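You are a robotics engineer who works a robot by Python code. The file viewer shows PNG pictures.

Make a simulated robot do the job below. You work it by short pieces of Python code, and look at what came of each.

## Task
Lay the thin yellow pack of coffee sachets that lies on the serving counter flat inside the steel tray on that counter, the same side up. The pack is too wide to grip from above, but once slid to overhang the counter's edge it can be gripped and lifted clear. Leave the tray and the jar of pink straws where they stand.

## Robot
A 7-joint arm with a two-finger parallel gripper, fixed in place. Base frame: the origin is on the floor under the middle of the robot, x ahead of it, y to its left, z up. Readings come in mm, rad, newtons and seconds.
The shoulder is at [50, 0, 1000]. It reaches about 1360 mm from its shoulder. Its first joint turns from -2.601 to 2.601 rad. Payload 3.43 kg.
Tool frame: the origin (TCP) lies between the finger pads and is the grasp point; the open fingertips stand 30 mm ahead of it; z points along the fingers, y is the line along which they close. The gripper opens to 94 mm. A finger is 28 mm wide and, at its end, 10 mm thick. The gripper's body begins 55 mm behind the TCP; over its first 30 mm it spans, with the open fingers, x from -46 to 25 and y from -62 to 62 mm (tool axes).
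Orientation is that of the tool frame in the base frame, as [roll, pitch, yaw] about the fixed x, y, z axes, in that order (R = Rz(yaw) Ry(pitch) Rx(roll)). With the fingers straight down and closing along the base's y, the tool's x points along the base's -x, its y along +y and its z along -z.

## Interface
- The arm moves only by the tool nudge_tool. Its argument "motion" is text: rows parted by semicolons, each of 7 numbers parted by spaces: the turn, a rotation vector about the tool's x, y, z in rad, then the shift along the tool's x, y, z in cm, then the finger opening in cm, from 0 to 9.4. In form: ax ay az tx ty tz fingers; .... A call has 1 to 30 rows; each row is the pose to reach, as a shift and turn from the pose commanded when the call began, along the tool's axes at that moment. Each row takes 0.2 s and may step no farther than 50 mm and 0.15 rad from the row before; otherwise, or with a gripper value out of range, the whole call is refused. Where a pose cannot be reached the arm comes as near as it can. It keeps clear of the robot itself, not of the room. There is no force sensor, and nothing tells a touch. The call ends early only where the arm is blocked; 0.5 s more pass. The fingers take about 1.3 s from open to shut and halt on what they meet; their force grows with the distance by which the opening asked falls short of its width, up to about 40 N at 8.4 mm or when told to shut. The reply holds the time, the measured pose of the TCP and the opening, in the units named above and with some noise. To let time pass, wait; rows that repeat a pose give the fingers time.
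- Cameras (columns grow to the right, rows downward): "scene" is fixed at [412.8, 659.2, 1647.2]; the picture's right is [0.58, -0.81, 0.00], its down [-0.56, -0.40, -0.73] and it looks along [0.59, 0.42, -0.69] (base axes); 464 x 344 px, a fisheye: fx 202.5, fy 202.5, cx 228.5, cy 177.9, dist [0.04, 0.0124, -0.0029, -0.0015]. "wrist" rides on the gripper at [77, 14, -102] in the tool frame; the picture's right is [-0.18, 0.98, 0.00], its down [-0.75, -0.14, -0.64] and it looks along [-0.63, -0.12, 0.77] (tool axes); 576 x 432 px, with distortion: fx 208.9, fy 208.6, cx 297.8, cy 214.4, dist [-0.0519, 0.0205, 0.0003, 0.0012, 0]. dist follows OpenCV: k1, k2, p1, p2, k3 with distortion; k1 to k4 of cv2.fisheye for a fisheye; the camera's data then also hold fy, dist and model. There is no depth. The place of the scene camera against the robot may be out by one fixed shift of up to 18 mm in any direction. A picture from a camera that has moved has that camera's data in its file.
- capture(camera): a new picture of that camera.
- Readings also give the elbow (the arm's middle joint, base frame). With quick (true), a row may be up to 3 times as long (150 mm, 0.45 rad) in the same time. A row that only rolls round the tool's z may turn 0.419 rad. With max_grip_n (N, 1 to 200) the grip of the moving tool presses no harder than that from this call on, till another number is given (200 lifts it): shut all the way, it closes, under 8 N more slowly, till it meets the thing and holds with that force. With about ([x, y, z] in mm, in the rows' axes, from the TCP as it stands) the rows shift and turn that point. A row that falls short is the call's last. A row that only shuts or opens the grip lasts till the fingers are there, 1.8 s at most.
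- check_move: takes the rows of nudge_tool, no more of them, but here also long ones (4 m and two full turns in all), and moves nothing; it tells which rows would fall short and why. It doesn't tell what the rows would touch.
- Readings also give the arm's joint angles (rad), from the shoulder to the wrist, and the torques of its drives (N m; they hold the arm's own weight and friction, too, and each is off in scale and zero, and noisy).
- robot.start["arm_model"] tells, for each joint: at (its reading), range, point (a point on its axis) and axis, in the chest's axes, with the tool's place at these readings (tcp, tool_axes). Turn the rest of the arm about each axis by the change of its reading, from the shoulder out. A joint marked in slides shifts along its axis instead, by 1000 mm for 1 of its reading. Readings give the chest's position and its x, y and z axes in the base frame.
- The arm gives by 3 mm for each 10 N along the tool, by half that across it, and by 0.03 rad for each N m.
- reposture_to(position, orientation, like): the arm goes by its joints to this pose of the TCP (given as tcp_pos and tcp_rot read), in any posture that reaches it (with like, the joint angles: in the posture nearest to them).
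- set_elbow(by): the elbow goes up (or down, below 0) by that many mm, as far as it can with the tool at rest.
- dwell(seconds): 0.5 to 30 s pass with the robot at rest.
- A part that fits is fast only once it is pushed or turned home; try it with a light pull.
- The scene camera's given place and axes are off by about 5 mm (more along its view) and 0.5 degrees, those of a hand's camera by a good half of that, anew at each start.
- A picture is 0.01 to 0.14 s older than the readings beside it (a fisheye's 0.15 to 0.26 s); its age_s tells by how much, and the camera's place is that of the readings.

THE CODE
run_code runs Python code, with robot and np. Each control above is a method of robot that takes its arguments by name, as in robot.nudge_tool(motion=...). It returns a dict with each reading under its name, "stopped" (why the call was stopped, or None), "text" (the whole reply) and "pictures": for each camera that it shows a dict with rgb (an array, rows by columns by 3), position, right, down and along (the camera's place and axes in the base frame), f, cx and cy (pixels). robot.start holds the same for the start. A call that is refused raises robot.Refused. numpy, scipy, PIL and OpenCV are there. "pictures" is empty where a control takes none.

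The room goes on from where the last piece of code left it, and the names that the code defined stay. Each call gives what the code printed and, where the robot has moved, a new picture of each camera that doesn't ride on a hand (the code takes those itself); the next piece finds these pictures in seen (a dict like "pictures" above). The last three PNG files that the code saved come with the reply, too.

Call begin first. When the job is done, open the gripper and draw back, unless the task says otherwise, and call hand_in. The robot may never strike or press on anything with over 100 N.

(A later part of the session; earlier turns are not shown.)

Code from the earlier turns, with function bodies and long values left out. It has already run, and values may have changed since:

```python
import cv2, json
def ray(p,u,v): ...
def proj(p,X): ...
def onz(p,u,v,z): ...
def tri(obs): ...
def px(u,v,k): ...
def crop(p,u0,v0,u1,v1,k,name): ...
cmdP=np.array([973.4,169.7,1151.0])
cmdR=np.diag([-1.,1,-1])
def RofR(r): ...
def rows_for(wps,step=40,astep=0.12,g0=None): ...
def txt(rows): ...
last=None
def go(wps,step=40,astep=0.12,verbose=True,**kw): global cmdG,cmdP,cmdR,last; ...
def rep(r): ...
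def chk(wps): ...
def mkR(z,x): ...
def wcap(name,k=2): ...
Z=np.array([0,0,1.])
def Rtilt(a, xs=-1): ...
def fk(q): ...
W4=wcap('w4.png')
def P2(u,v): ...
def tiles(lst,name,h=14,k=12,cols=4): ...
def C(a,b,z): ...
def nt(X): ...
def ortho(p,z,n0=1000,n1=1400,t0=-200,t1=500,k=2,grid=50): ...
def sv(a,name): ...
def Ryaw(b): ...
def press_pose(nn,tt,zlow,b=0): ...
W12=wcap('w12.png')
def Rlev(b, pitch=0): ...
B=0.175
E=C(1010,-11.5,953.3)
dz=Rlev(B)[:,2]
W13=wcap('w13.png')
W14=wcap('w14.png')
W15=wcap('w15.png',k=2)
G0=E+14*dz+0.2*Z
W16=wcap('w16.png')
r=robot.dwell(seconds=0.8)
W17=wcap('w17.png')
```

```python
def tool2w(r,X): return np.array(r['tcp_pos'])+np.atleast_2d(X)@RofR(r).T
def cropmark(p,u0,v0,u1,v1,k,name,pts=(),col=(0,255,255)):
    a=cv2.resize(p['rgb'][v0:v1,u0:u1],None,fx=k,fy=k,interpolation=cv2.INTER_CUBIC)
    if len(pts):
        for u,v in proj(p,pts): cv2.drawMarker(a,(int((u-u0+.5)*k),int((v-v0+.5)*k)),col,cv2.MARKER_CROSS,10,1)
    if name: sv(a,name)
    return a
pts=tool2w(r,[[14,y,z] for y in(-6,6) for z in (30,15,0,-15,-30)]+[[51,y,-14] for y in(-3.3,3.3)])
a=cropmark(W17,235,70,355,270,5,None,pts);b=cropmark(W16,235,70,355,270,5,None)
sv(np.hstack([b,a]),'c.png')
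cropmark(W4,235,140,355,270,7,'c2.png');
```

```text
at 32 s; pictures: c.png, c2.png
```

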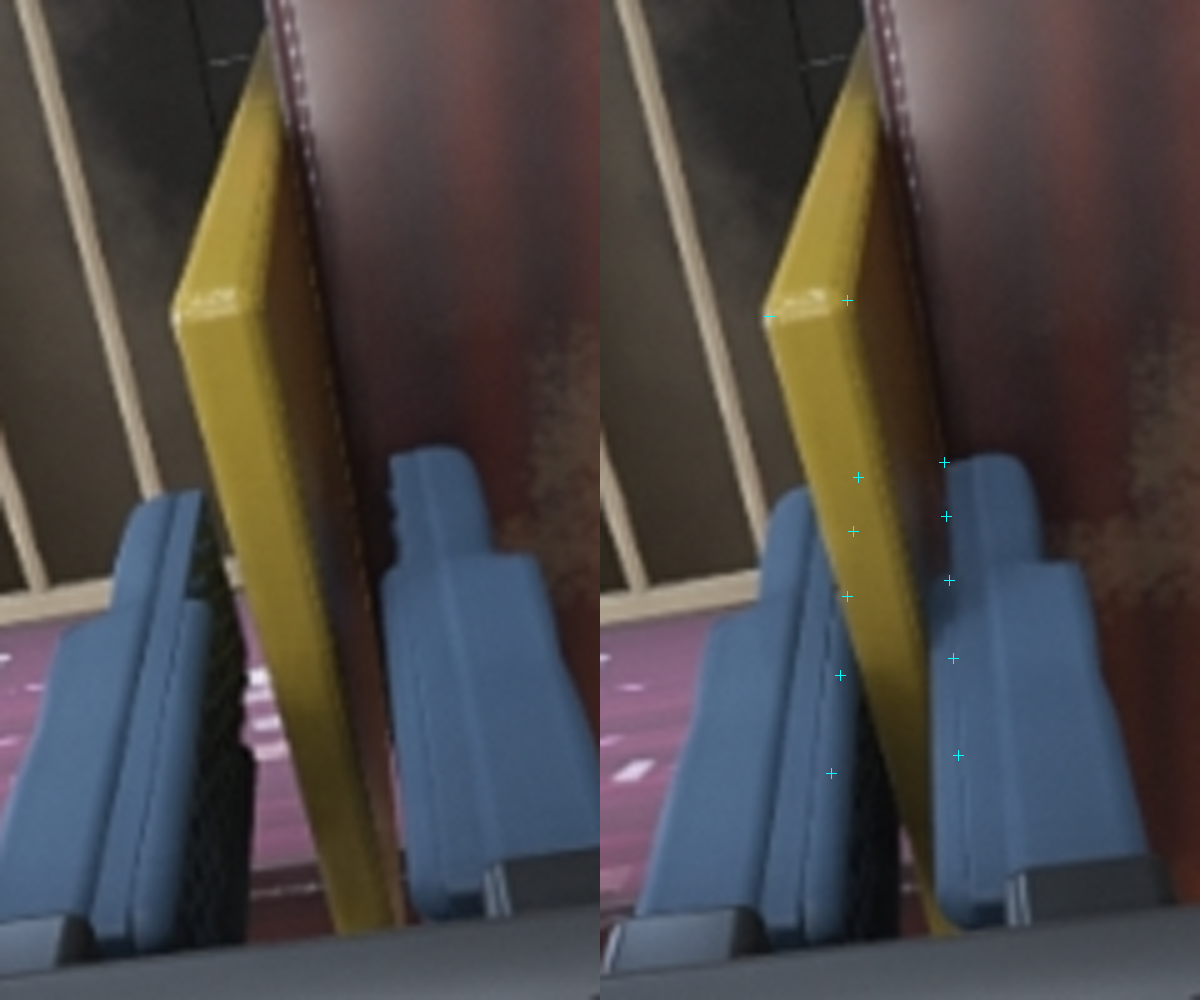

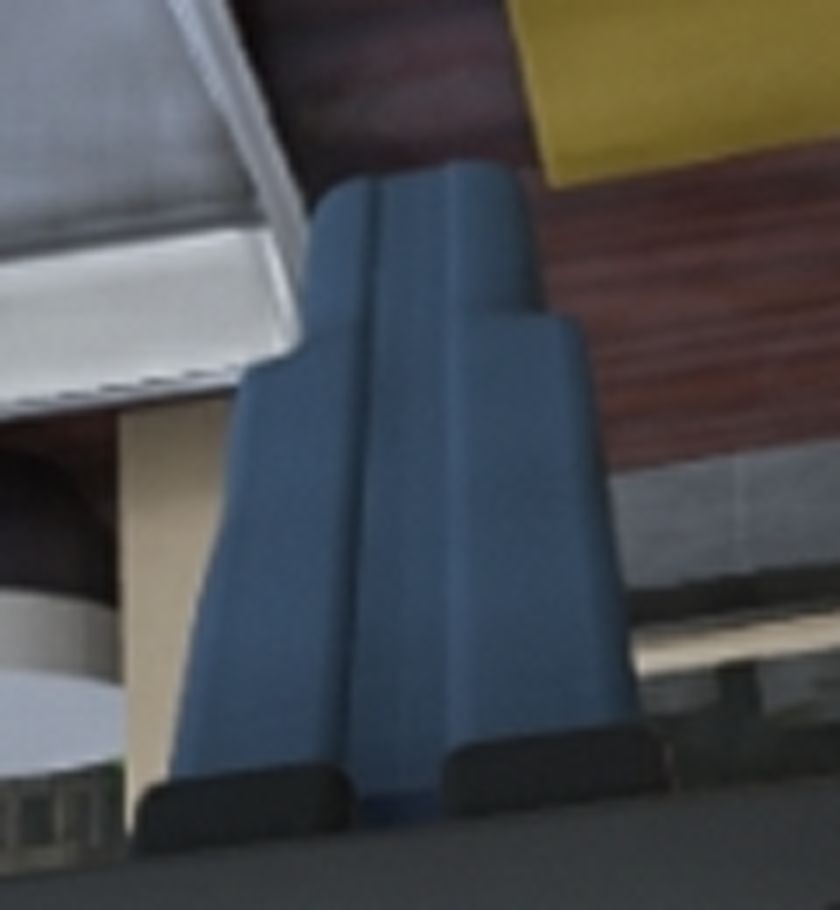

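```python
go([(G0+15*Z,Rlev(B,0),0.0)],step=5)
W18=wcap('w18.png')
go([(G0+100*Z,Rlev(B,0),0.0)],step=15)
W19=wcap('w19.png')
```

```text
t 32.8 pos [740.4, 705.7, 968.1] err [-1.001 -0.377 -0.4  ] rerr [-0.001  0.    -0.002] open 12.0 
  q [-0.852, 1.531, 0.129, 0.164, -1.703, -0.278, 0.14] tau [0.23, 29.9, -3.2, 0.95, -0.73, 0.38, 0.26]
t 34.4 pos [742.0, 706.5, 1053.8] err [0.599 0.423 0.3  ] rerr [-0.001  0.    -0.003] open 12.0 
  q [-0.852, 1.639, 0.131, 0.166, -1.328, -0.284, -0.253] tau [0.71, 29.73, 0.96, 3.48, -0.72, 0.91, 0.17]
at 34 s; pictures: scene, w18.png, w19.png
```

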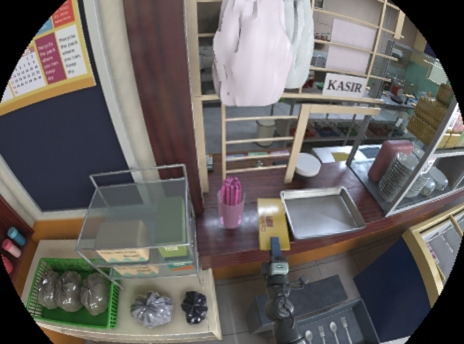

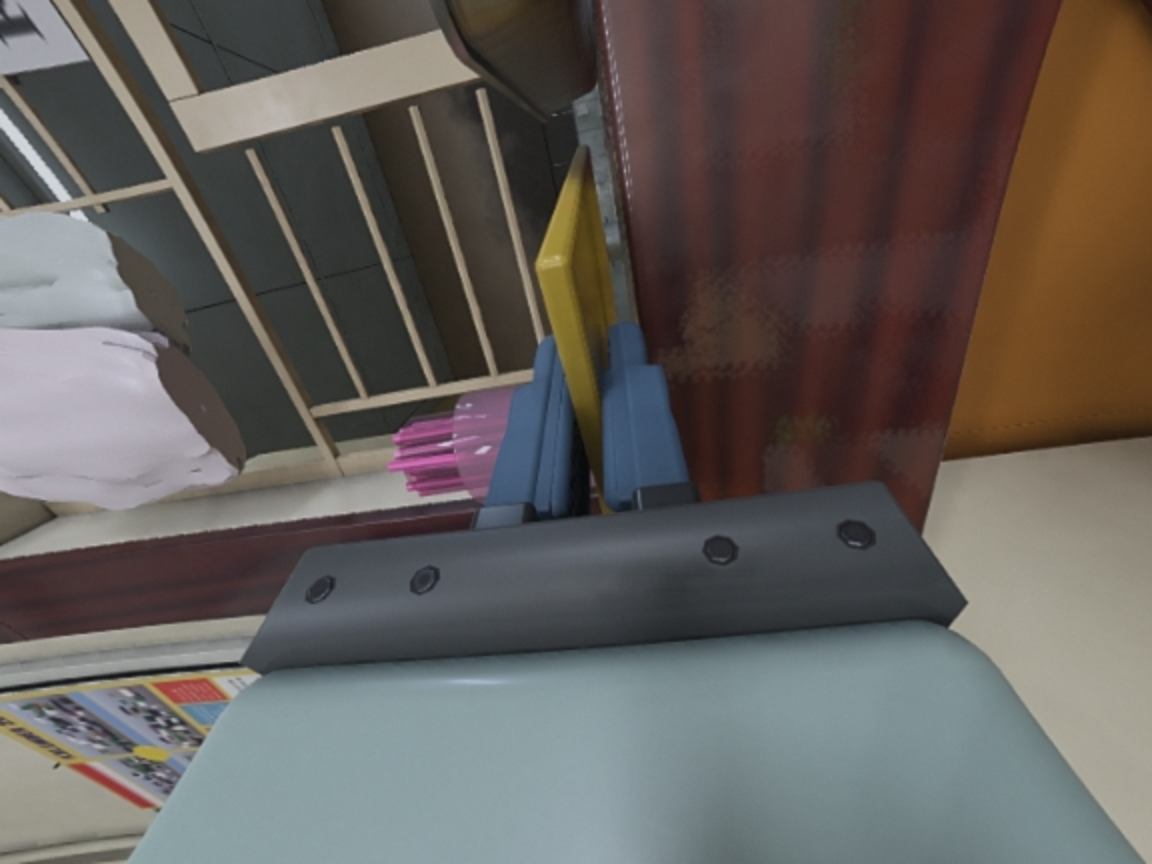

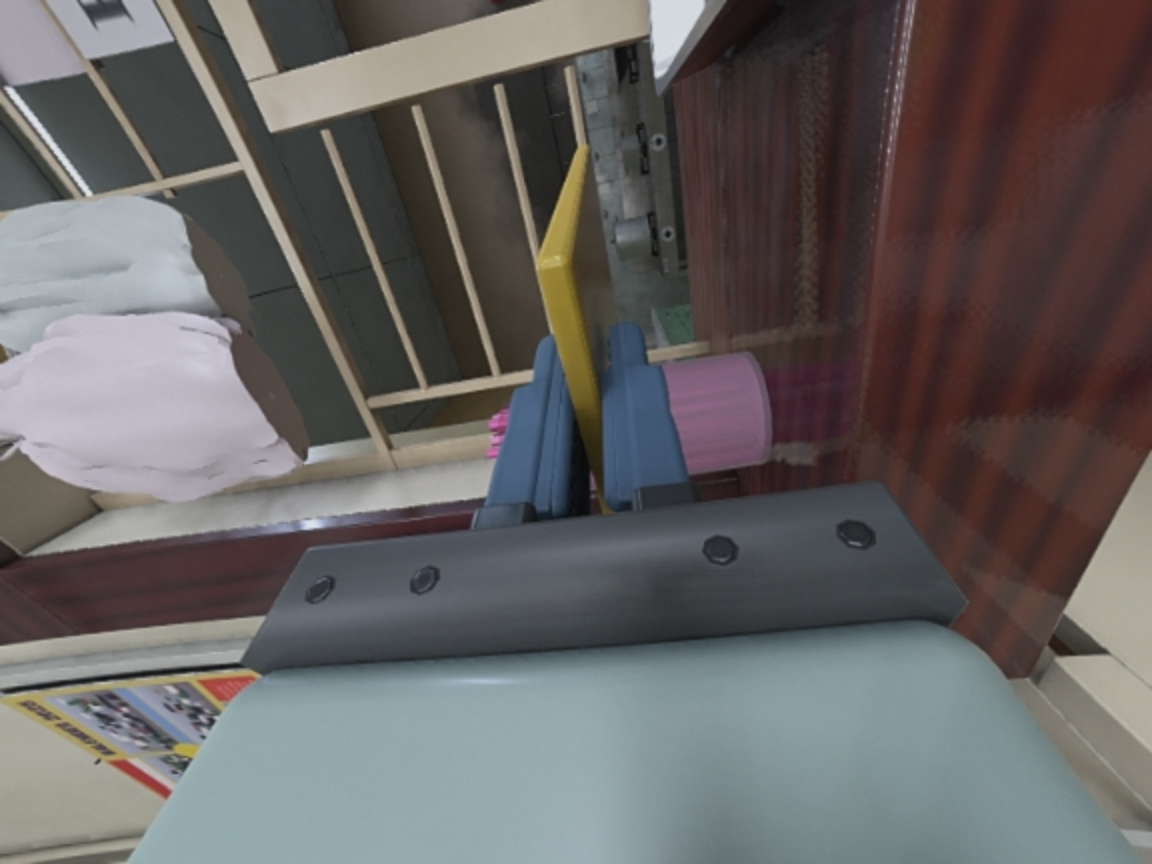

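```python
b=1.38;u=Rlev(b)[:,2];ZF=952.0;L=220
D=C(1208,403,ZF)
def held(th,h,bb=b,Dc=None):   # pack clamped; far bottom edge at height h over the floor
    R=Rlev(bb,th);Dc=D if Dc is None else Dc
    return Dc+h*Z-R@np.array([0,6.0,206]),R
def ramp(phi,th,s_,g):
    R=Rlev(b,th);Nb=D-L*(u*np.cos(phi)-Z*np.sin(phi))
    return Nb-R@np.array([0,g/2-(2.5 if s_<5 else 0),s_]),R,g/10
rad=np.radians
def clear(P,R,g):
    out={}
    def pts(xs,ys,zs): return np.array([nt(P+R@np.array([x,y,z])) for x in xs for y in ys for z in zs])
    body=np.vstack([pts((-46,0,25),(62,),np.arange(-85,-54,3)),pts((-50,0,50),(70,),np.arange(-150,-85,3))])
    m=(body[:,1]<125)&(body[:,1]>85)
    out['body over rim']=round(body[m,2].min()-995,1) if m.any() else None
    out['body low']=round(body[:,2].min()-ZF,1)
    f=pts((-14,14),(g*5+8,),(30,));out['tip']=round(f[:,2].min()-ZF,1)
    out['wrist']=nt(P-200*R[:,2]).round()
    return out
seq=[(*held(rad(25),0),1.2),(*held(rad(25),0),7.0),ramp(rad(15),rad(38),-10,70),ramp(rad(12),rad(50),-5,70),ramp(rad(7),rad(58),12,70),ramp(rad(3.6),rad(62),22,70)]
for P,R,g in seq: print(nt(P).round(),clear(P,R,g))
mid=(C(1080,110,1125),Rlev(0.8,rad(12)))
hov=held(rad(25),75)
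print(nt(hov[0]))
chk([(G0+150*Z,Rlev(B,0.05)),mid,hov]+[x[:2] for x in seq])
```

```text
[1173.  222. 1044.] {'body over rim': np.float64(22.8), 'body low': np.float64(59.6), 'tip': np.float64(67.1), 'wrist': array([1139.,   44., 1129.])}
[1173.  222. 1044.] {'body over rim': np.float64(22.8), 'body low': np.float64(59.6), 'tip': np.float64(40.8), 'wrist': array([1139.,   44., 1129.])}
[1173.  222. 1028.] {'body over rim': np.float64(25.8), 'body low': np.float64(61.4), 'tip': np.float64(24.0), 'wrist': array([1143.,   67., 1152.])}
[1173.  219. 1015.] {'body over rim': np.float64(29.0), 'body low': np.float64(65.1), 'tip': np.float64(12.2), 'wrist': array([1148.,   93., 1168.])}
[1171.  212. 1008.] {'body over rim': np.float64(26.3), 'body low': np.float64(69.3), 'tip': np.float64(7.3), 'wrist': array([1151.,  107., 1177.])}
[1170.  208. 1002.] {'body over rim': np.float64(26.1), 'body low': np.float64(69.1), 'tip': np.float64(3.0), 'wrist': array([1152.,  115., 1178.])}
[1173.075  222.178 1119.497]
every row is in reach
at 34 s; pictures: scene
```

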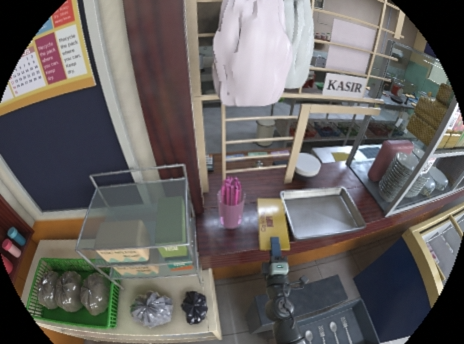

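```python
go([(G0+150*Z,Rlev(B,0.05)),mid,hov],step=20,astep=0.07)
W20=wcap('w20.png')
sv(ortho(W20,952,n0=1000,n1=1400,t0=0,t1=550),'o1.png')
```

```text
t 39.3 pos [1008.6, 639.4, 1119.6] err [0.199 0.185 0.103] rerr [-0.002  0.001 -0.003] open 12.0 
  q [-0.744, 1.752, 0.295, 0.326, -1.107, -1.473, -0.25] tau [1.03, 40.59, 6.12, 7.1, -1.46, 0.99, 0.14]
at 39 s; pictures: scene, w20.png, o1.png
```

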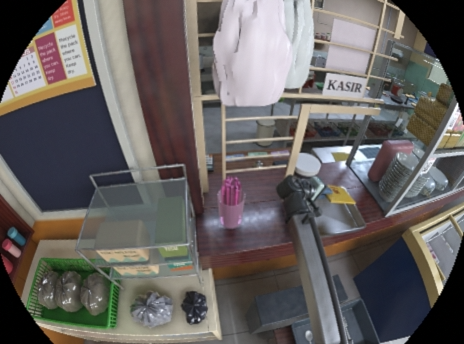

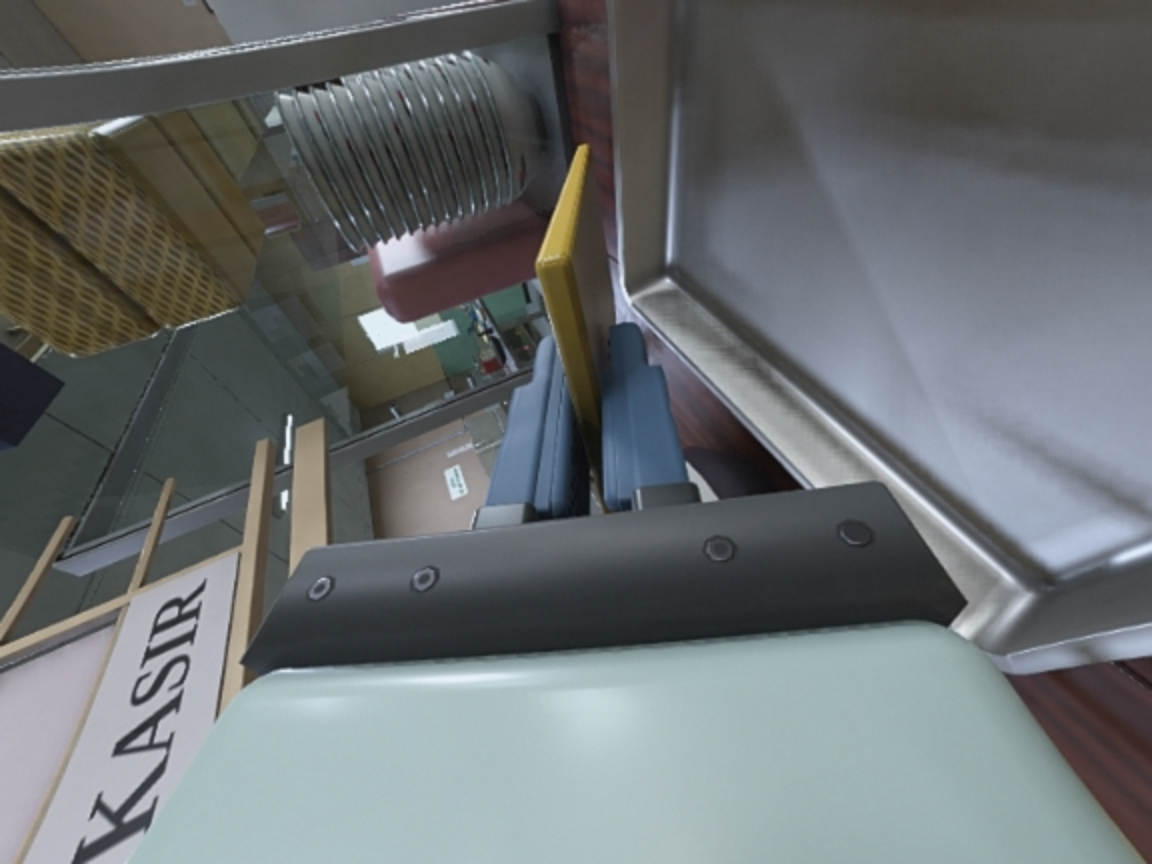

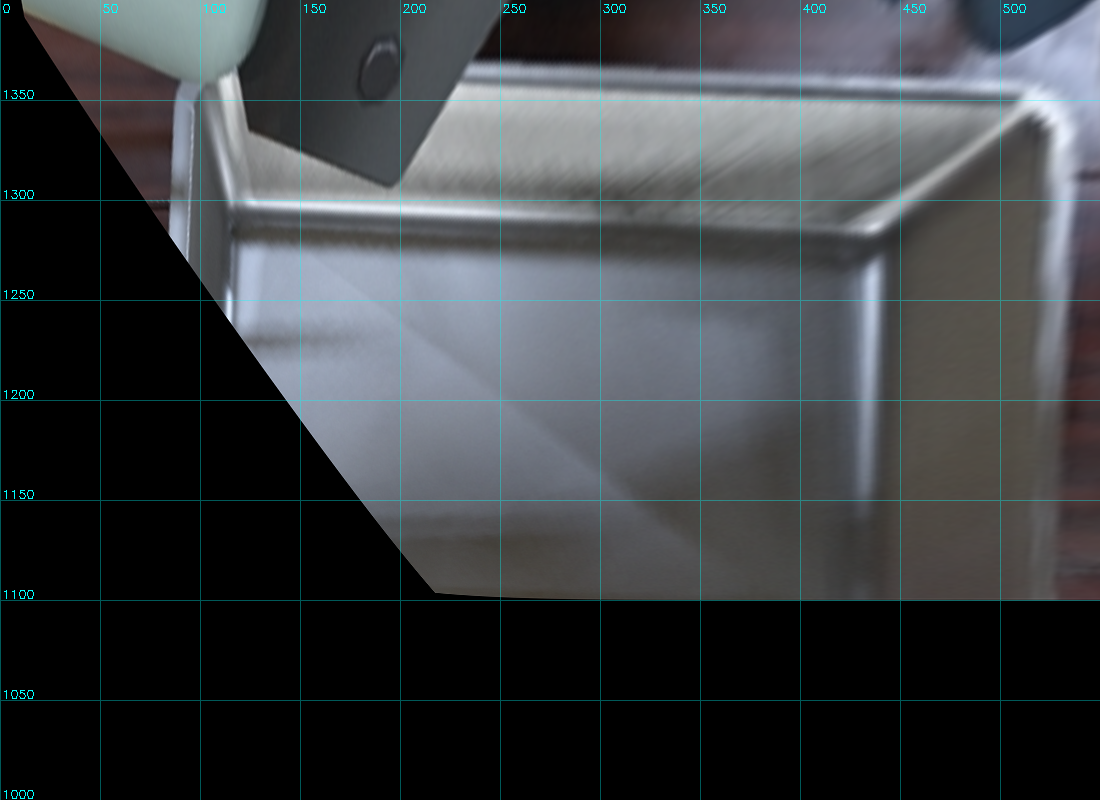

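```python
def in_tool(p,r,uu,vv,x):
    o,d=ray(p,uu,vv);R=RofR(r);o=R.T@(o-np.array(r['tcp_pos']));d=R.T@d
    return o+d*(x-o[0])/d[0]
def in_tool_z(p,r,uu,vv,z):
    o,d=ray(p,uu,vv);R=RofR(r);o=R.T@(o-np.array(r['tcp_pos']));d=R.T@d
    return o+d*(z-o[2])/d[2]
print('far corner bottom',in_tool_z(W20,last,*P2(589,145),207),'top',in_tool_z(W20,last,*P2(579,147),207))
D=C(1200,398,ZF)
go([held(rad(25),70),held(rad(25),15)],step=12)
W21=wcap('w21.png')
for h in (8,4,1):
    go([held(rad(25),h)],step=4)
    W22=wcap('w22.png');
    sv(np.hstack([cropmark(W21,260,40,340,190,6,None),cropmark(W22,260,40,340,190,6,None)]),'c.png')
```

```text
far corner bottom [ 52.441   5.472 207.   ] top [ 52.571  -0.859 207.   ]
t 40.9 pos [998.5, 637.7, 1059.0] err [-0.643  0.299 -0.497] rerr [-0.     0.001  0.001] open 12.0 
  q [-0.749, 1.702, 0.286, 0.318, -1.11, -1.452, -0.202] tau [0.8, 39.15, 3.88, 5.85, -1.43, 0.88, 0.17]
t 41.6 pos [999.1, 637.2, 1053.7] err [-0.043 -0.201  1.203] rerr [-0.     0.001  0.001] open 12.0 
  q [-0.747, 1.695, 0.286, 0.318, -1.11, -1.449, -0.197] tau [0.51, 39.99, 3.65, 5.27, -1.58, 0.86, 0.21]
t 42.1 pos [999.0, 638.3, 1048.0] err [-0.143  0.899 -0.497] rerr [-0.     0.001  0.001] open 12.0 
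  q [-0.747, 1.691, 0.286, 0.316, -1.11, -1.447, -0.194] tau [0.39, 40.2, 3.41, 5.08, -1.59, 0.87, 0.21]
t 42.8 pos [999.1, 638.2, 1044.4] err [-0.043  0.799 -1.097] rerr [-0.005 -0.002 -0.   ] open 12.0 
  q [-0.749, 1.688, 0.286, 0.316, -1.115, -1.445, -0.19] tau [0.97, 38.36, 2.94, 5.03, -1.3, 0.79, 0.23]
at 43 s; pictures: scene, w21.png, w22.png, c.png
```

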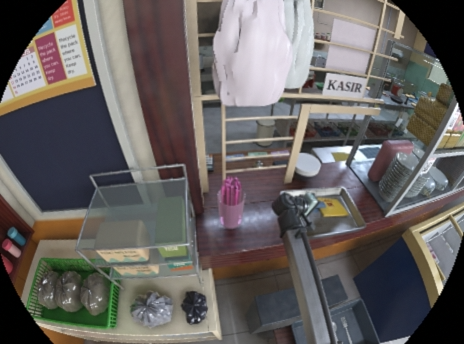

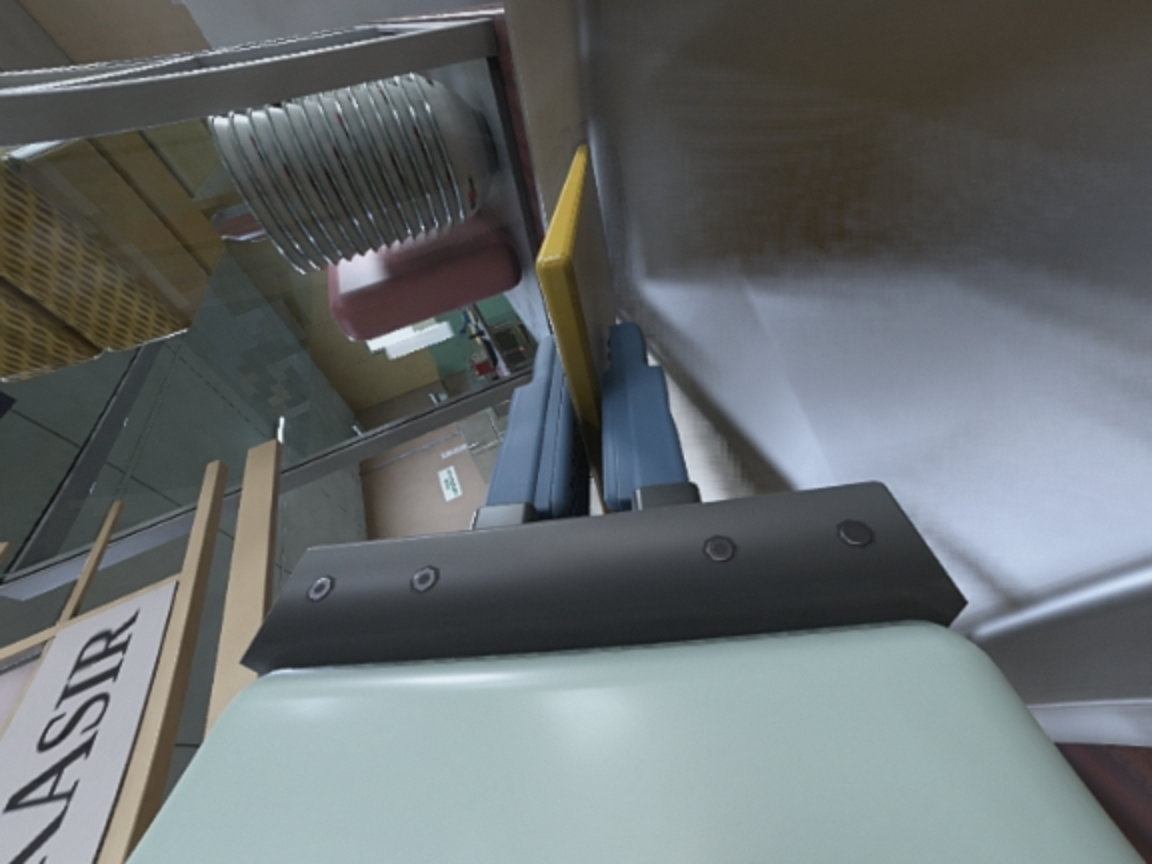

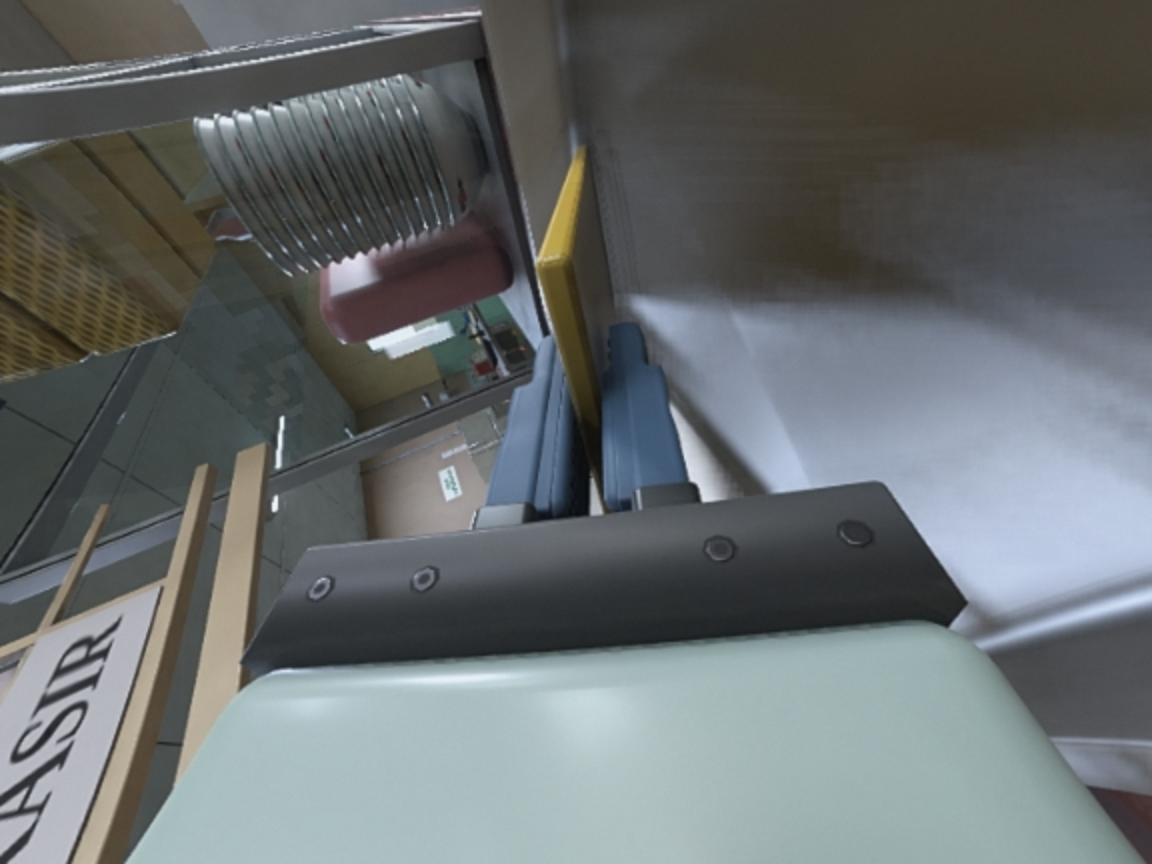

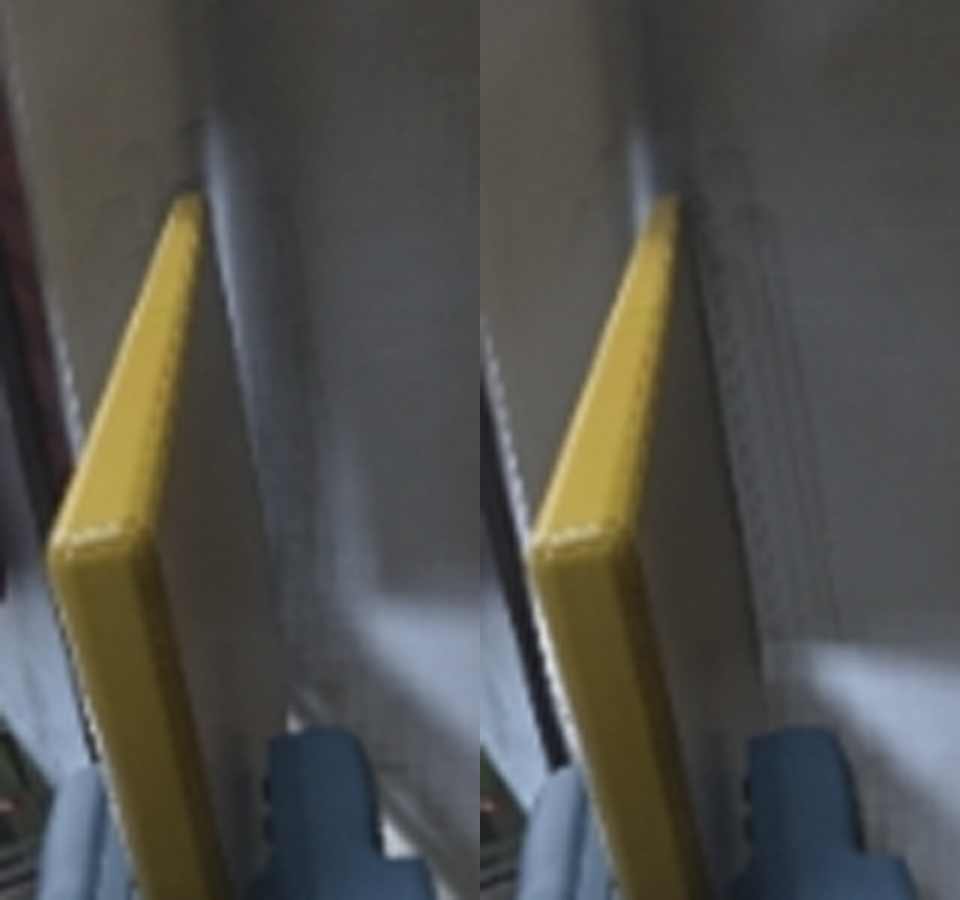

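```python
Pc,Rc=cmdP.copy(),cmdR.copy()
go([(Pc,Rc,g) for g in np.arange(1.2,7.01,0.4)]+[(Pc,Rc,7.0)])
r=robot.dwell(seconds=0.6);rep(r)
W23=wcap('w23.png')
```

```text
t 46.3 pos [1000.7, 637.7, 1045.0] err [ 1.557  0.299 -0.497] rerr [-0.004 -0.001 -0.   ] open 68.1 
  q [-0.747, 1.688, 0.286, 0.316, -1.115, -1.445, -0.19] tau [0.59, 38.87, 3.3, 5.23, -1.36, 0.77, 0.17]
t 46.9 pos [1000.7, 637.7, 1044.8] err [ 1.557  0.299 -0.697] rerr [-0.004 -0.001 -0.   ] open 73.0 
  q [-0.747, 1.688, 0.286, 0.316, -1.115, -1.445, -0.19] tau [0.8, 38.72, 3.39, 5.27, -1.36, 0.75, 0.18]
at 47 s; pictures: scene, w23.png
```

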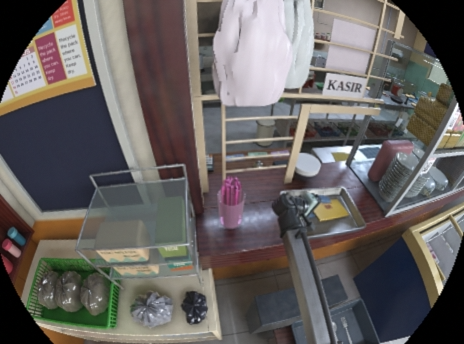

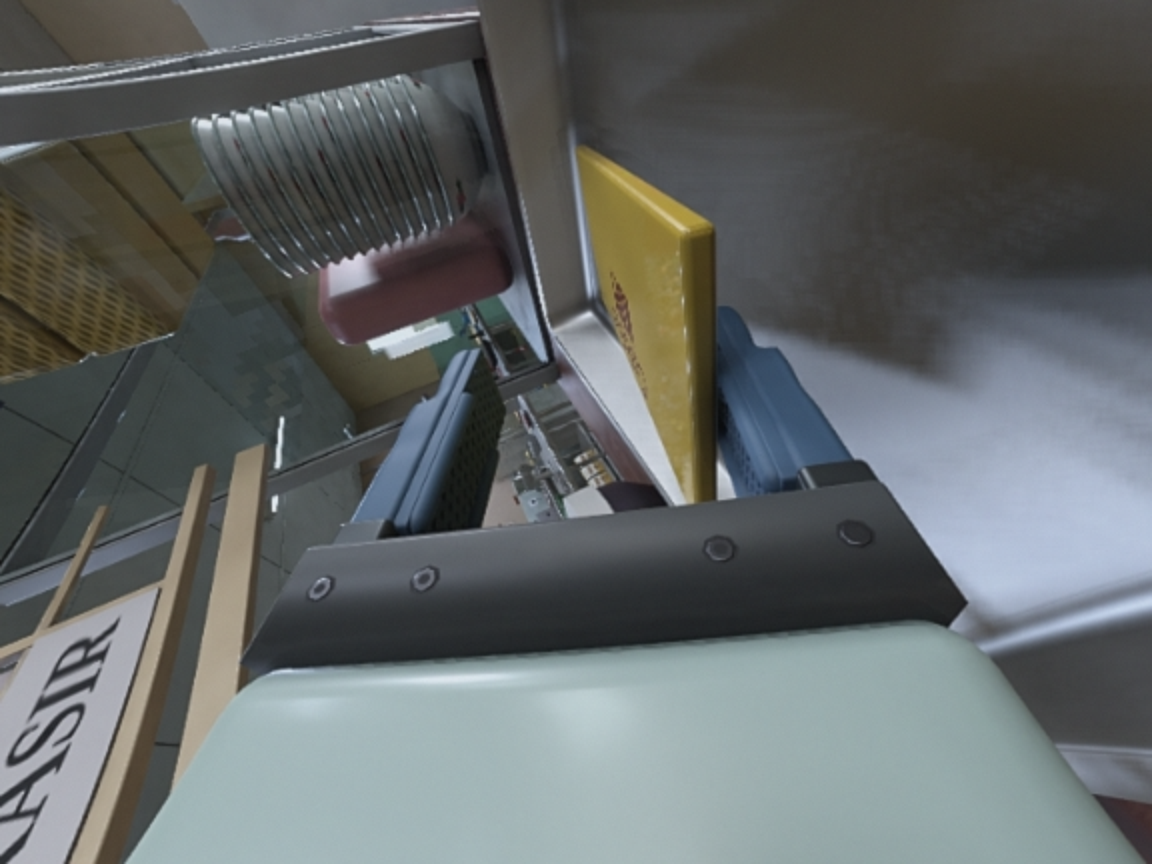

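```python
print('near corner bottom',in_tool(W23,last,*P2(714,228),52))
ZF=954.0;D=C(1200,398,ZF)
def rp(phi,th,s_):
    P,R,_=ramp(rad(phi),rad(th),s_,72.5);return P,R,7.0
print(nt(cmdP),nt(rp(17,25,-12)[0]))
go([rp(15,38,-11),rp(12.2,50,-7)],step=4,astep=0.04)
W24=wcap('w24.png')
```

```text
near corner bottom [52.    34.528 -8.897]
[1165.075  217.178 1045.497] [1164.869  216.114 1043.838]
t 49.8 pos [998.9, 636.9, 1016.6] err [ 0.173 -0.803 -0.223] rerr [ 0.002 -0.004  0.002] open 70.3 
  q [-0.702, 1.723, 0.293, 0.325, -0.674, -1.532, -0.283] tau [0.5, 39.37, 4.99, 6.17, -1.08, 0.79, 0.24]
at 50 s; pictures: scene, w24.png
```

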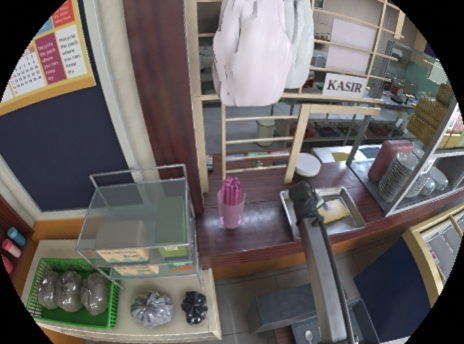

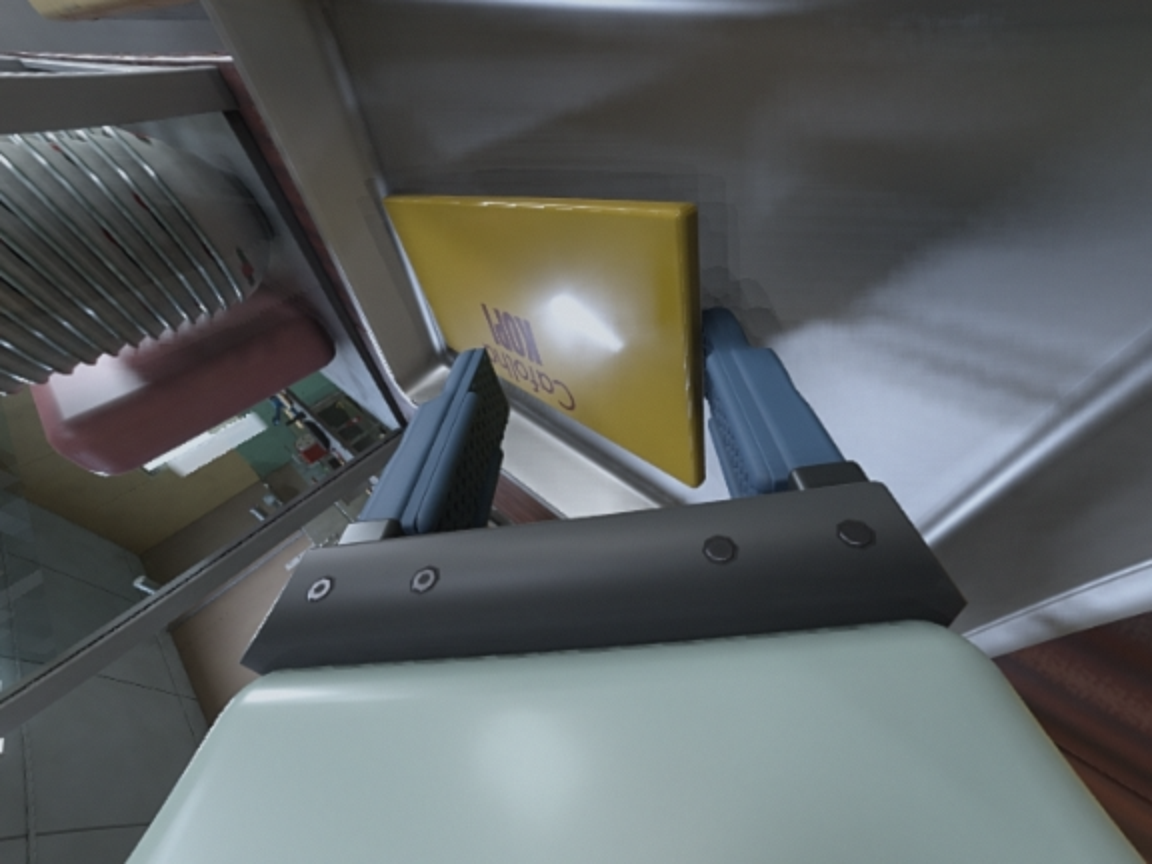

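```python
a=in_tool(W24,last,*P2(697,205),52);print('near corner bottom',a,nt(tool2w(last,a)[0]))
a=in_tool(W24,last,*P2(705,482),-50);print('other near corner bottom',a,nt(tool2w(last,a)[0]))
print('far corner top',nt(onz(W24,*P2(386,198),961)))
for sq in [(9,55,4),(6,59,15),(3.8,62,22)]:
    P,R,g=rp(*sq);print(sq,nt(P),clear(P,R,7.0))
```

```text
near corner bottom [52.    33.942  3.844] [1109.12   204.244  991.596]
other near corner bottom [-50.     34.829   9.946] [1209.878  187.923  986.764]
far corner top [1152.489  422.327  961.   ]
(9, 55, 4) [1163.6    209.544 1011.05 ] {'body over rim': np.float64(25.5), 'body low': np.float64(66.5), 'tip': np.float64(7.8), 'wrist': array([1142.,   97., 1175.])}
(6, 59, 15) [1162.935  206.099 1008.524] {'body over rim': np.float64(28.7), 'body low': np.float64(69.7), 'tip': np.float64(6.7), 'wrist': array([1143.,  105., 1180.])}
(3.8, 62, 22) [1162.482  203.752 1005.023] {'body over rim': np.float64(29.5), 'body low': np.float64(70.5), 'tip': np.float64(4.3), 'wrist': array([1145.,  112., 1182.])}
at 50 s; pictures: none, as the robot has not moved
```

```python
D=C(1201.5,408,ZF)
def rp(phi,th,s_):
    P,R,_=ramp(rad(phi),rad(th),s_,70.3);return P,R,7.0
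print(nt(cmdP),nt(rp(9.3,50,6)[0]))
go([rp(6.5,56,13),rp(3.6,62,21)],step=2,astep=0.025)
W25=wcap('w25.png')
print(clear(np.array(last['tcp_pos']),RofR(last),7.0))
```

```text
[1164.978  216.673 1016.823] [1164.702  217.483 1016.743]
t 52.3 pos [995.0, 640.1, 1001.9] err [-0.558  0.62  -0.958] rerr [ 0.002 -0.002  0.001] open 70.2 
  q [-0.674, 1.731, 0.298, 0.328, -0.469, -1.587, -0.309] tau [0.42, 39.27, 5.22, 6.36, -0.61, 0.7, 0.17]
{'body over rim': np.float64(26.4), 'body low': np.float64(67.2), 'tip': np.float64(1.2), 'wrist': array([1145.,  120., 1178.])}
at 52 s; pictures: scene, w25.png
```

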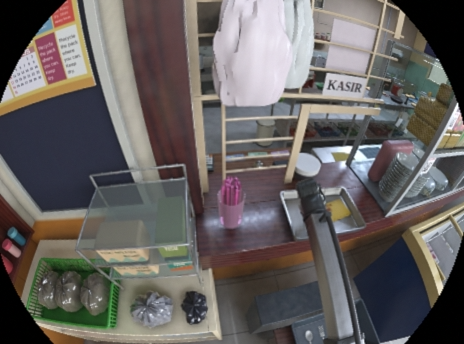

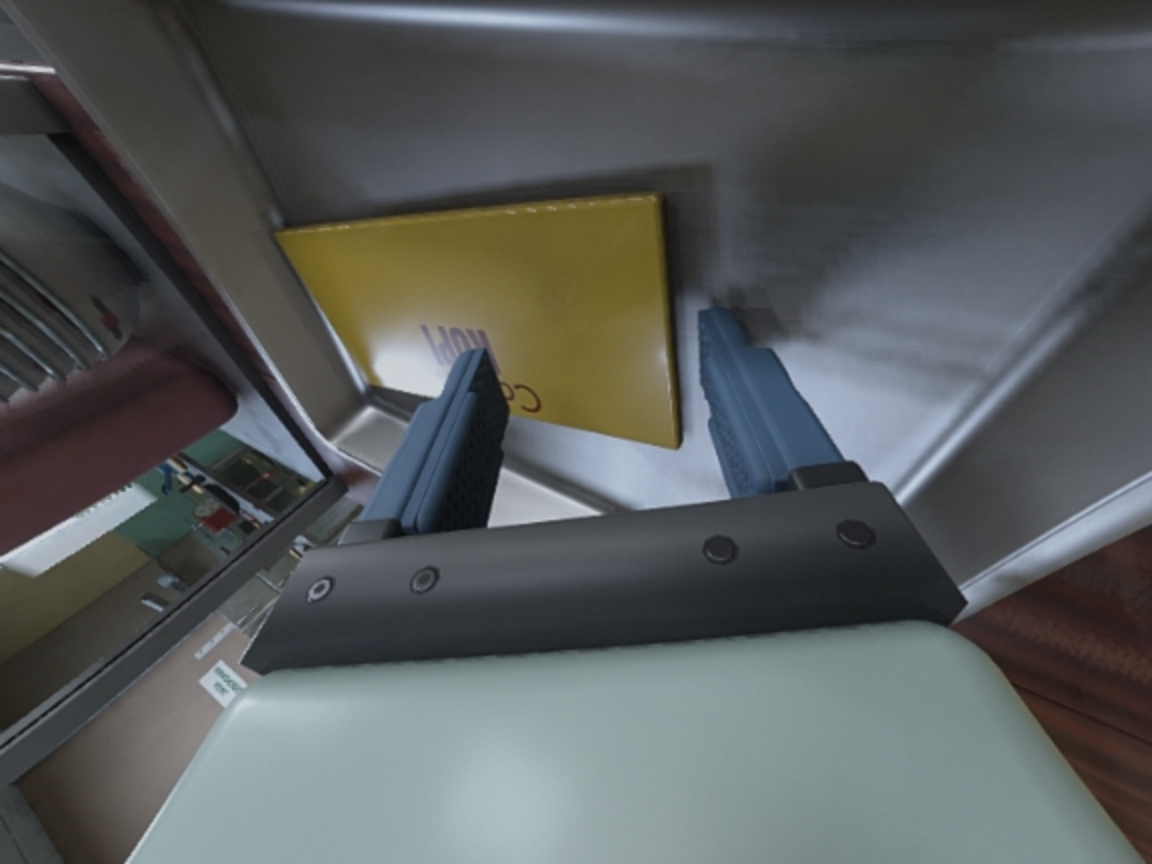

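```python
P0,R0=cmdP.copy(),cmdR.copy()
go([(P0-4*u+8*Z,R0),(P0-4*u+70*Z,R0)],step=10)
W26=wcap('w26.png')
go([(C(1090,230,1130),Ryaw(0.6)@Rtilt(0.3),9.4)],step=25,astep=0.1) if False else None
chk([(C(1120,215,1120),Ryaw(0.5)@Rtilt(0.3)),(C(1110,260,1130),Rtilt(0.3))])
```

```text
t 54.4 pos [992.5, 642.3, 1073.9] err [0.18  0.471 1.042] rerr [ 0.002 -0.002  0.001] open 70.2 
  q [-0.677, 1.792, 0.305, 0.335, -0.469, -1.642, -0.335] tau [0.39, 39.33, 7.39, 7.71, -0.78, 0.68, 0.2]
every row is in reach
at 54 s; pictures: scene, w26.png
```

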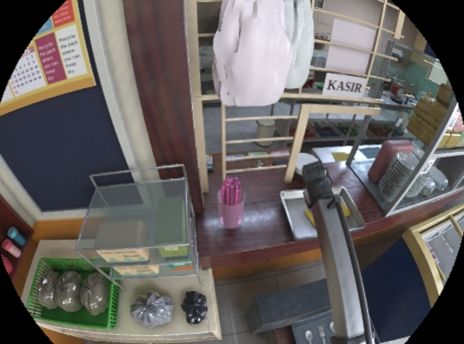

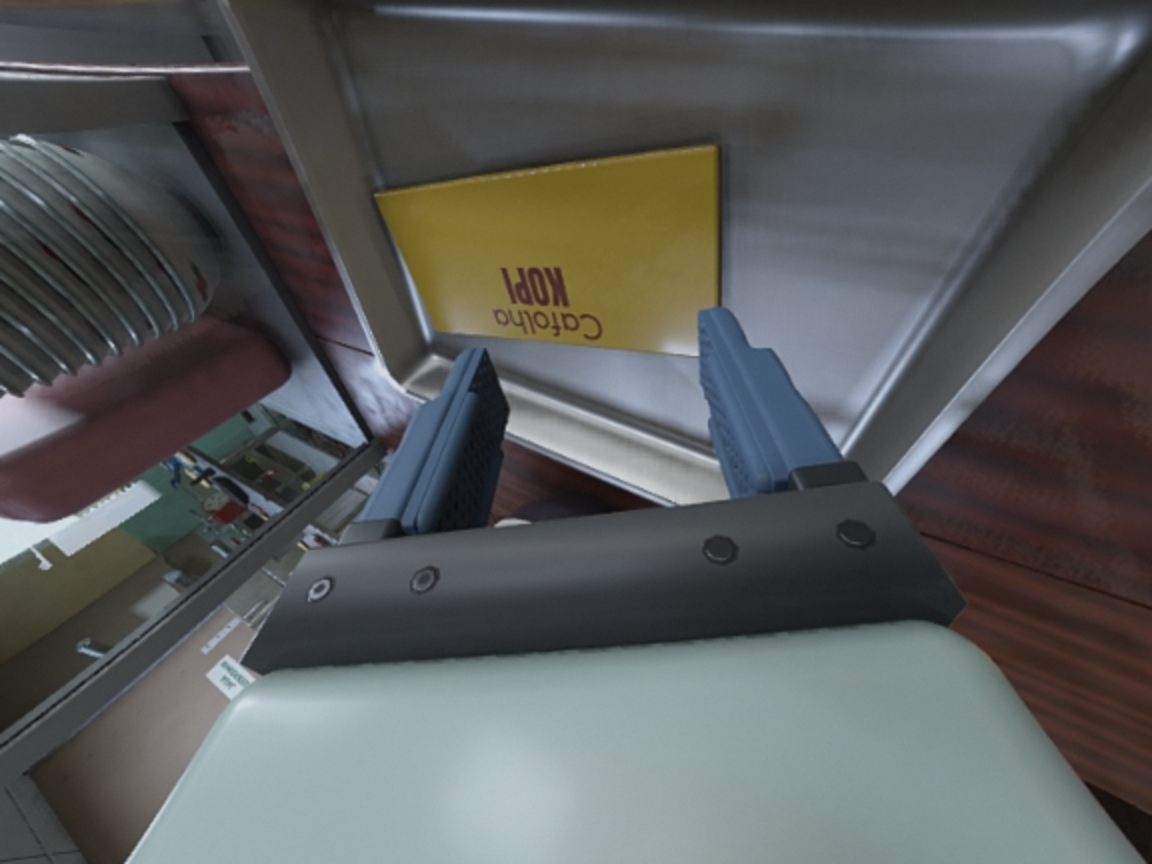

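```python
go([(C(1120,225,1120),Ryaw(0.5)@Rtilt(0.3),9.4),(C(1140,310,1090),Rtilt(0.2),9.4)],step=25,astep=0.1)
W27=wcap('w27.png')
go([(C(1150,360,1060),Rtilt(0.2),9.4)],step=25,astep=0.1)
W28=wcap('w28.png')
sv(np.vstack([ortho(W27,960,n0=1050,n1=1330,t0=80,t1=480),ortho(W26,960,n0=1050,n1=1330,t0=80,t1=480)]),'o1.png')
```

```text
t 57.9 pos [1044.4, 551.1, 1089.6] err [ 0.151 -1.389 -0.4  ] rerr [ 0.005 -0.001 -0.001] open 93.9 
  q [-0.497, 1.826, 0.304, 0.332, 0.054, -1.63, -0.246] tau [0.2, 38.19, 9.65, 9.17, -0.2, 0.84, 0.22]
t 58.9 pos [1084.0, 521.5, 1059.5] err [-1.712 -1.31  -0.5  ] rerr [ 0.005 -0.002 -0.004] open 93.9 
  q [-0.457, 1.796, 0.311, 0.339, 0.061, -1.6, -0.284] tau [0.15, 39.71, 7.95, 8.15, -0.13, 0.83, 0.2]
at 59 s; pictures: scene, w27.png, w28.png, o1.png
```

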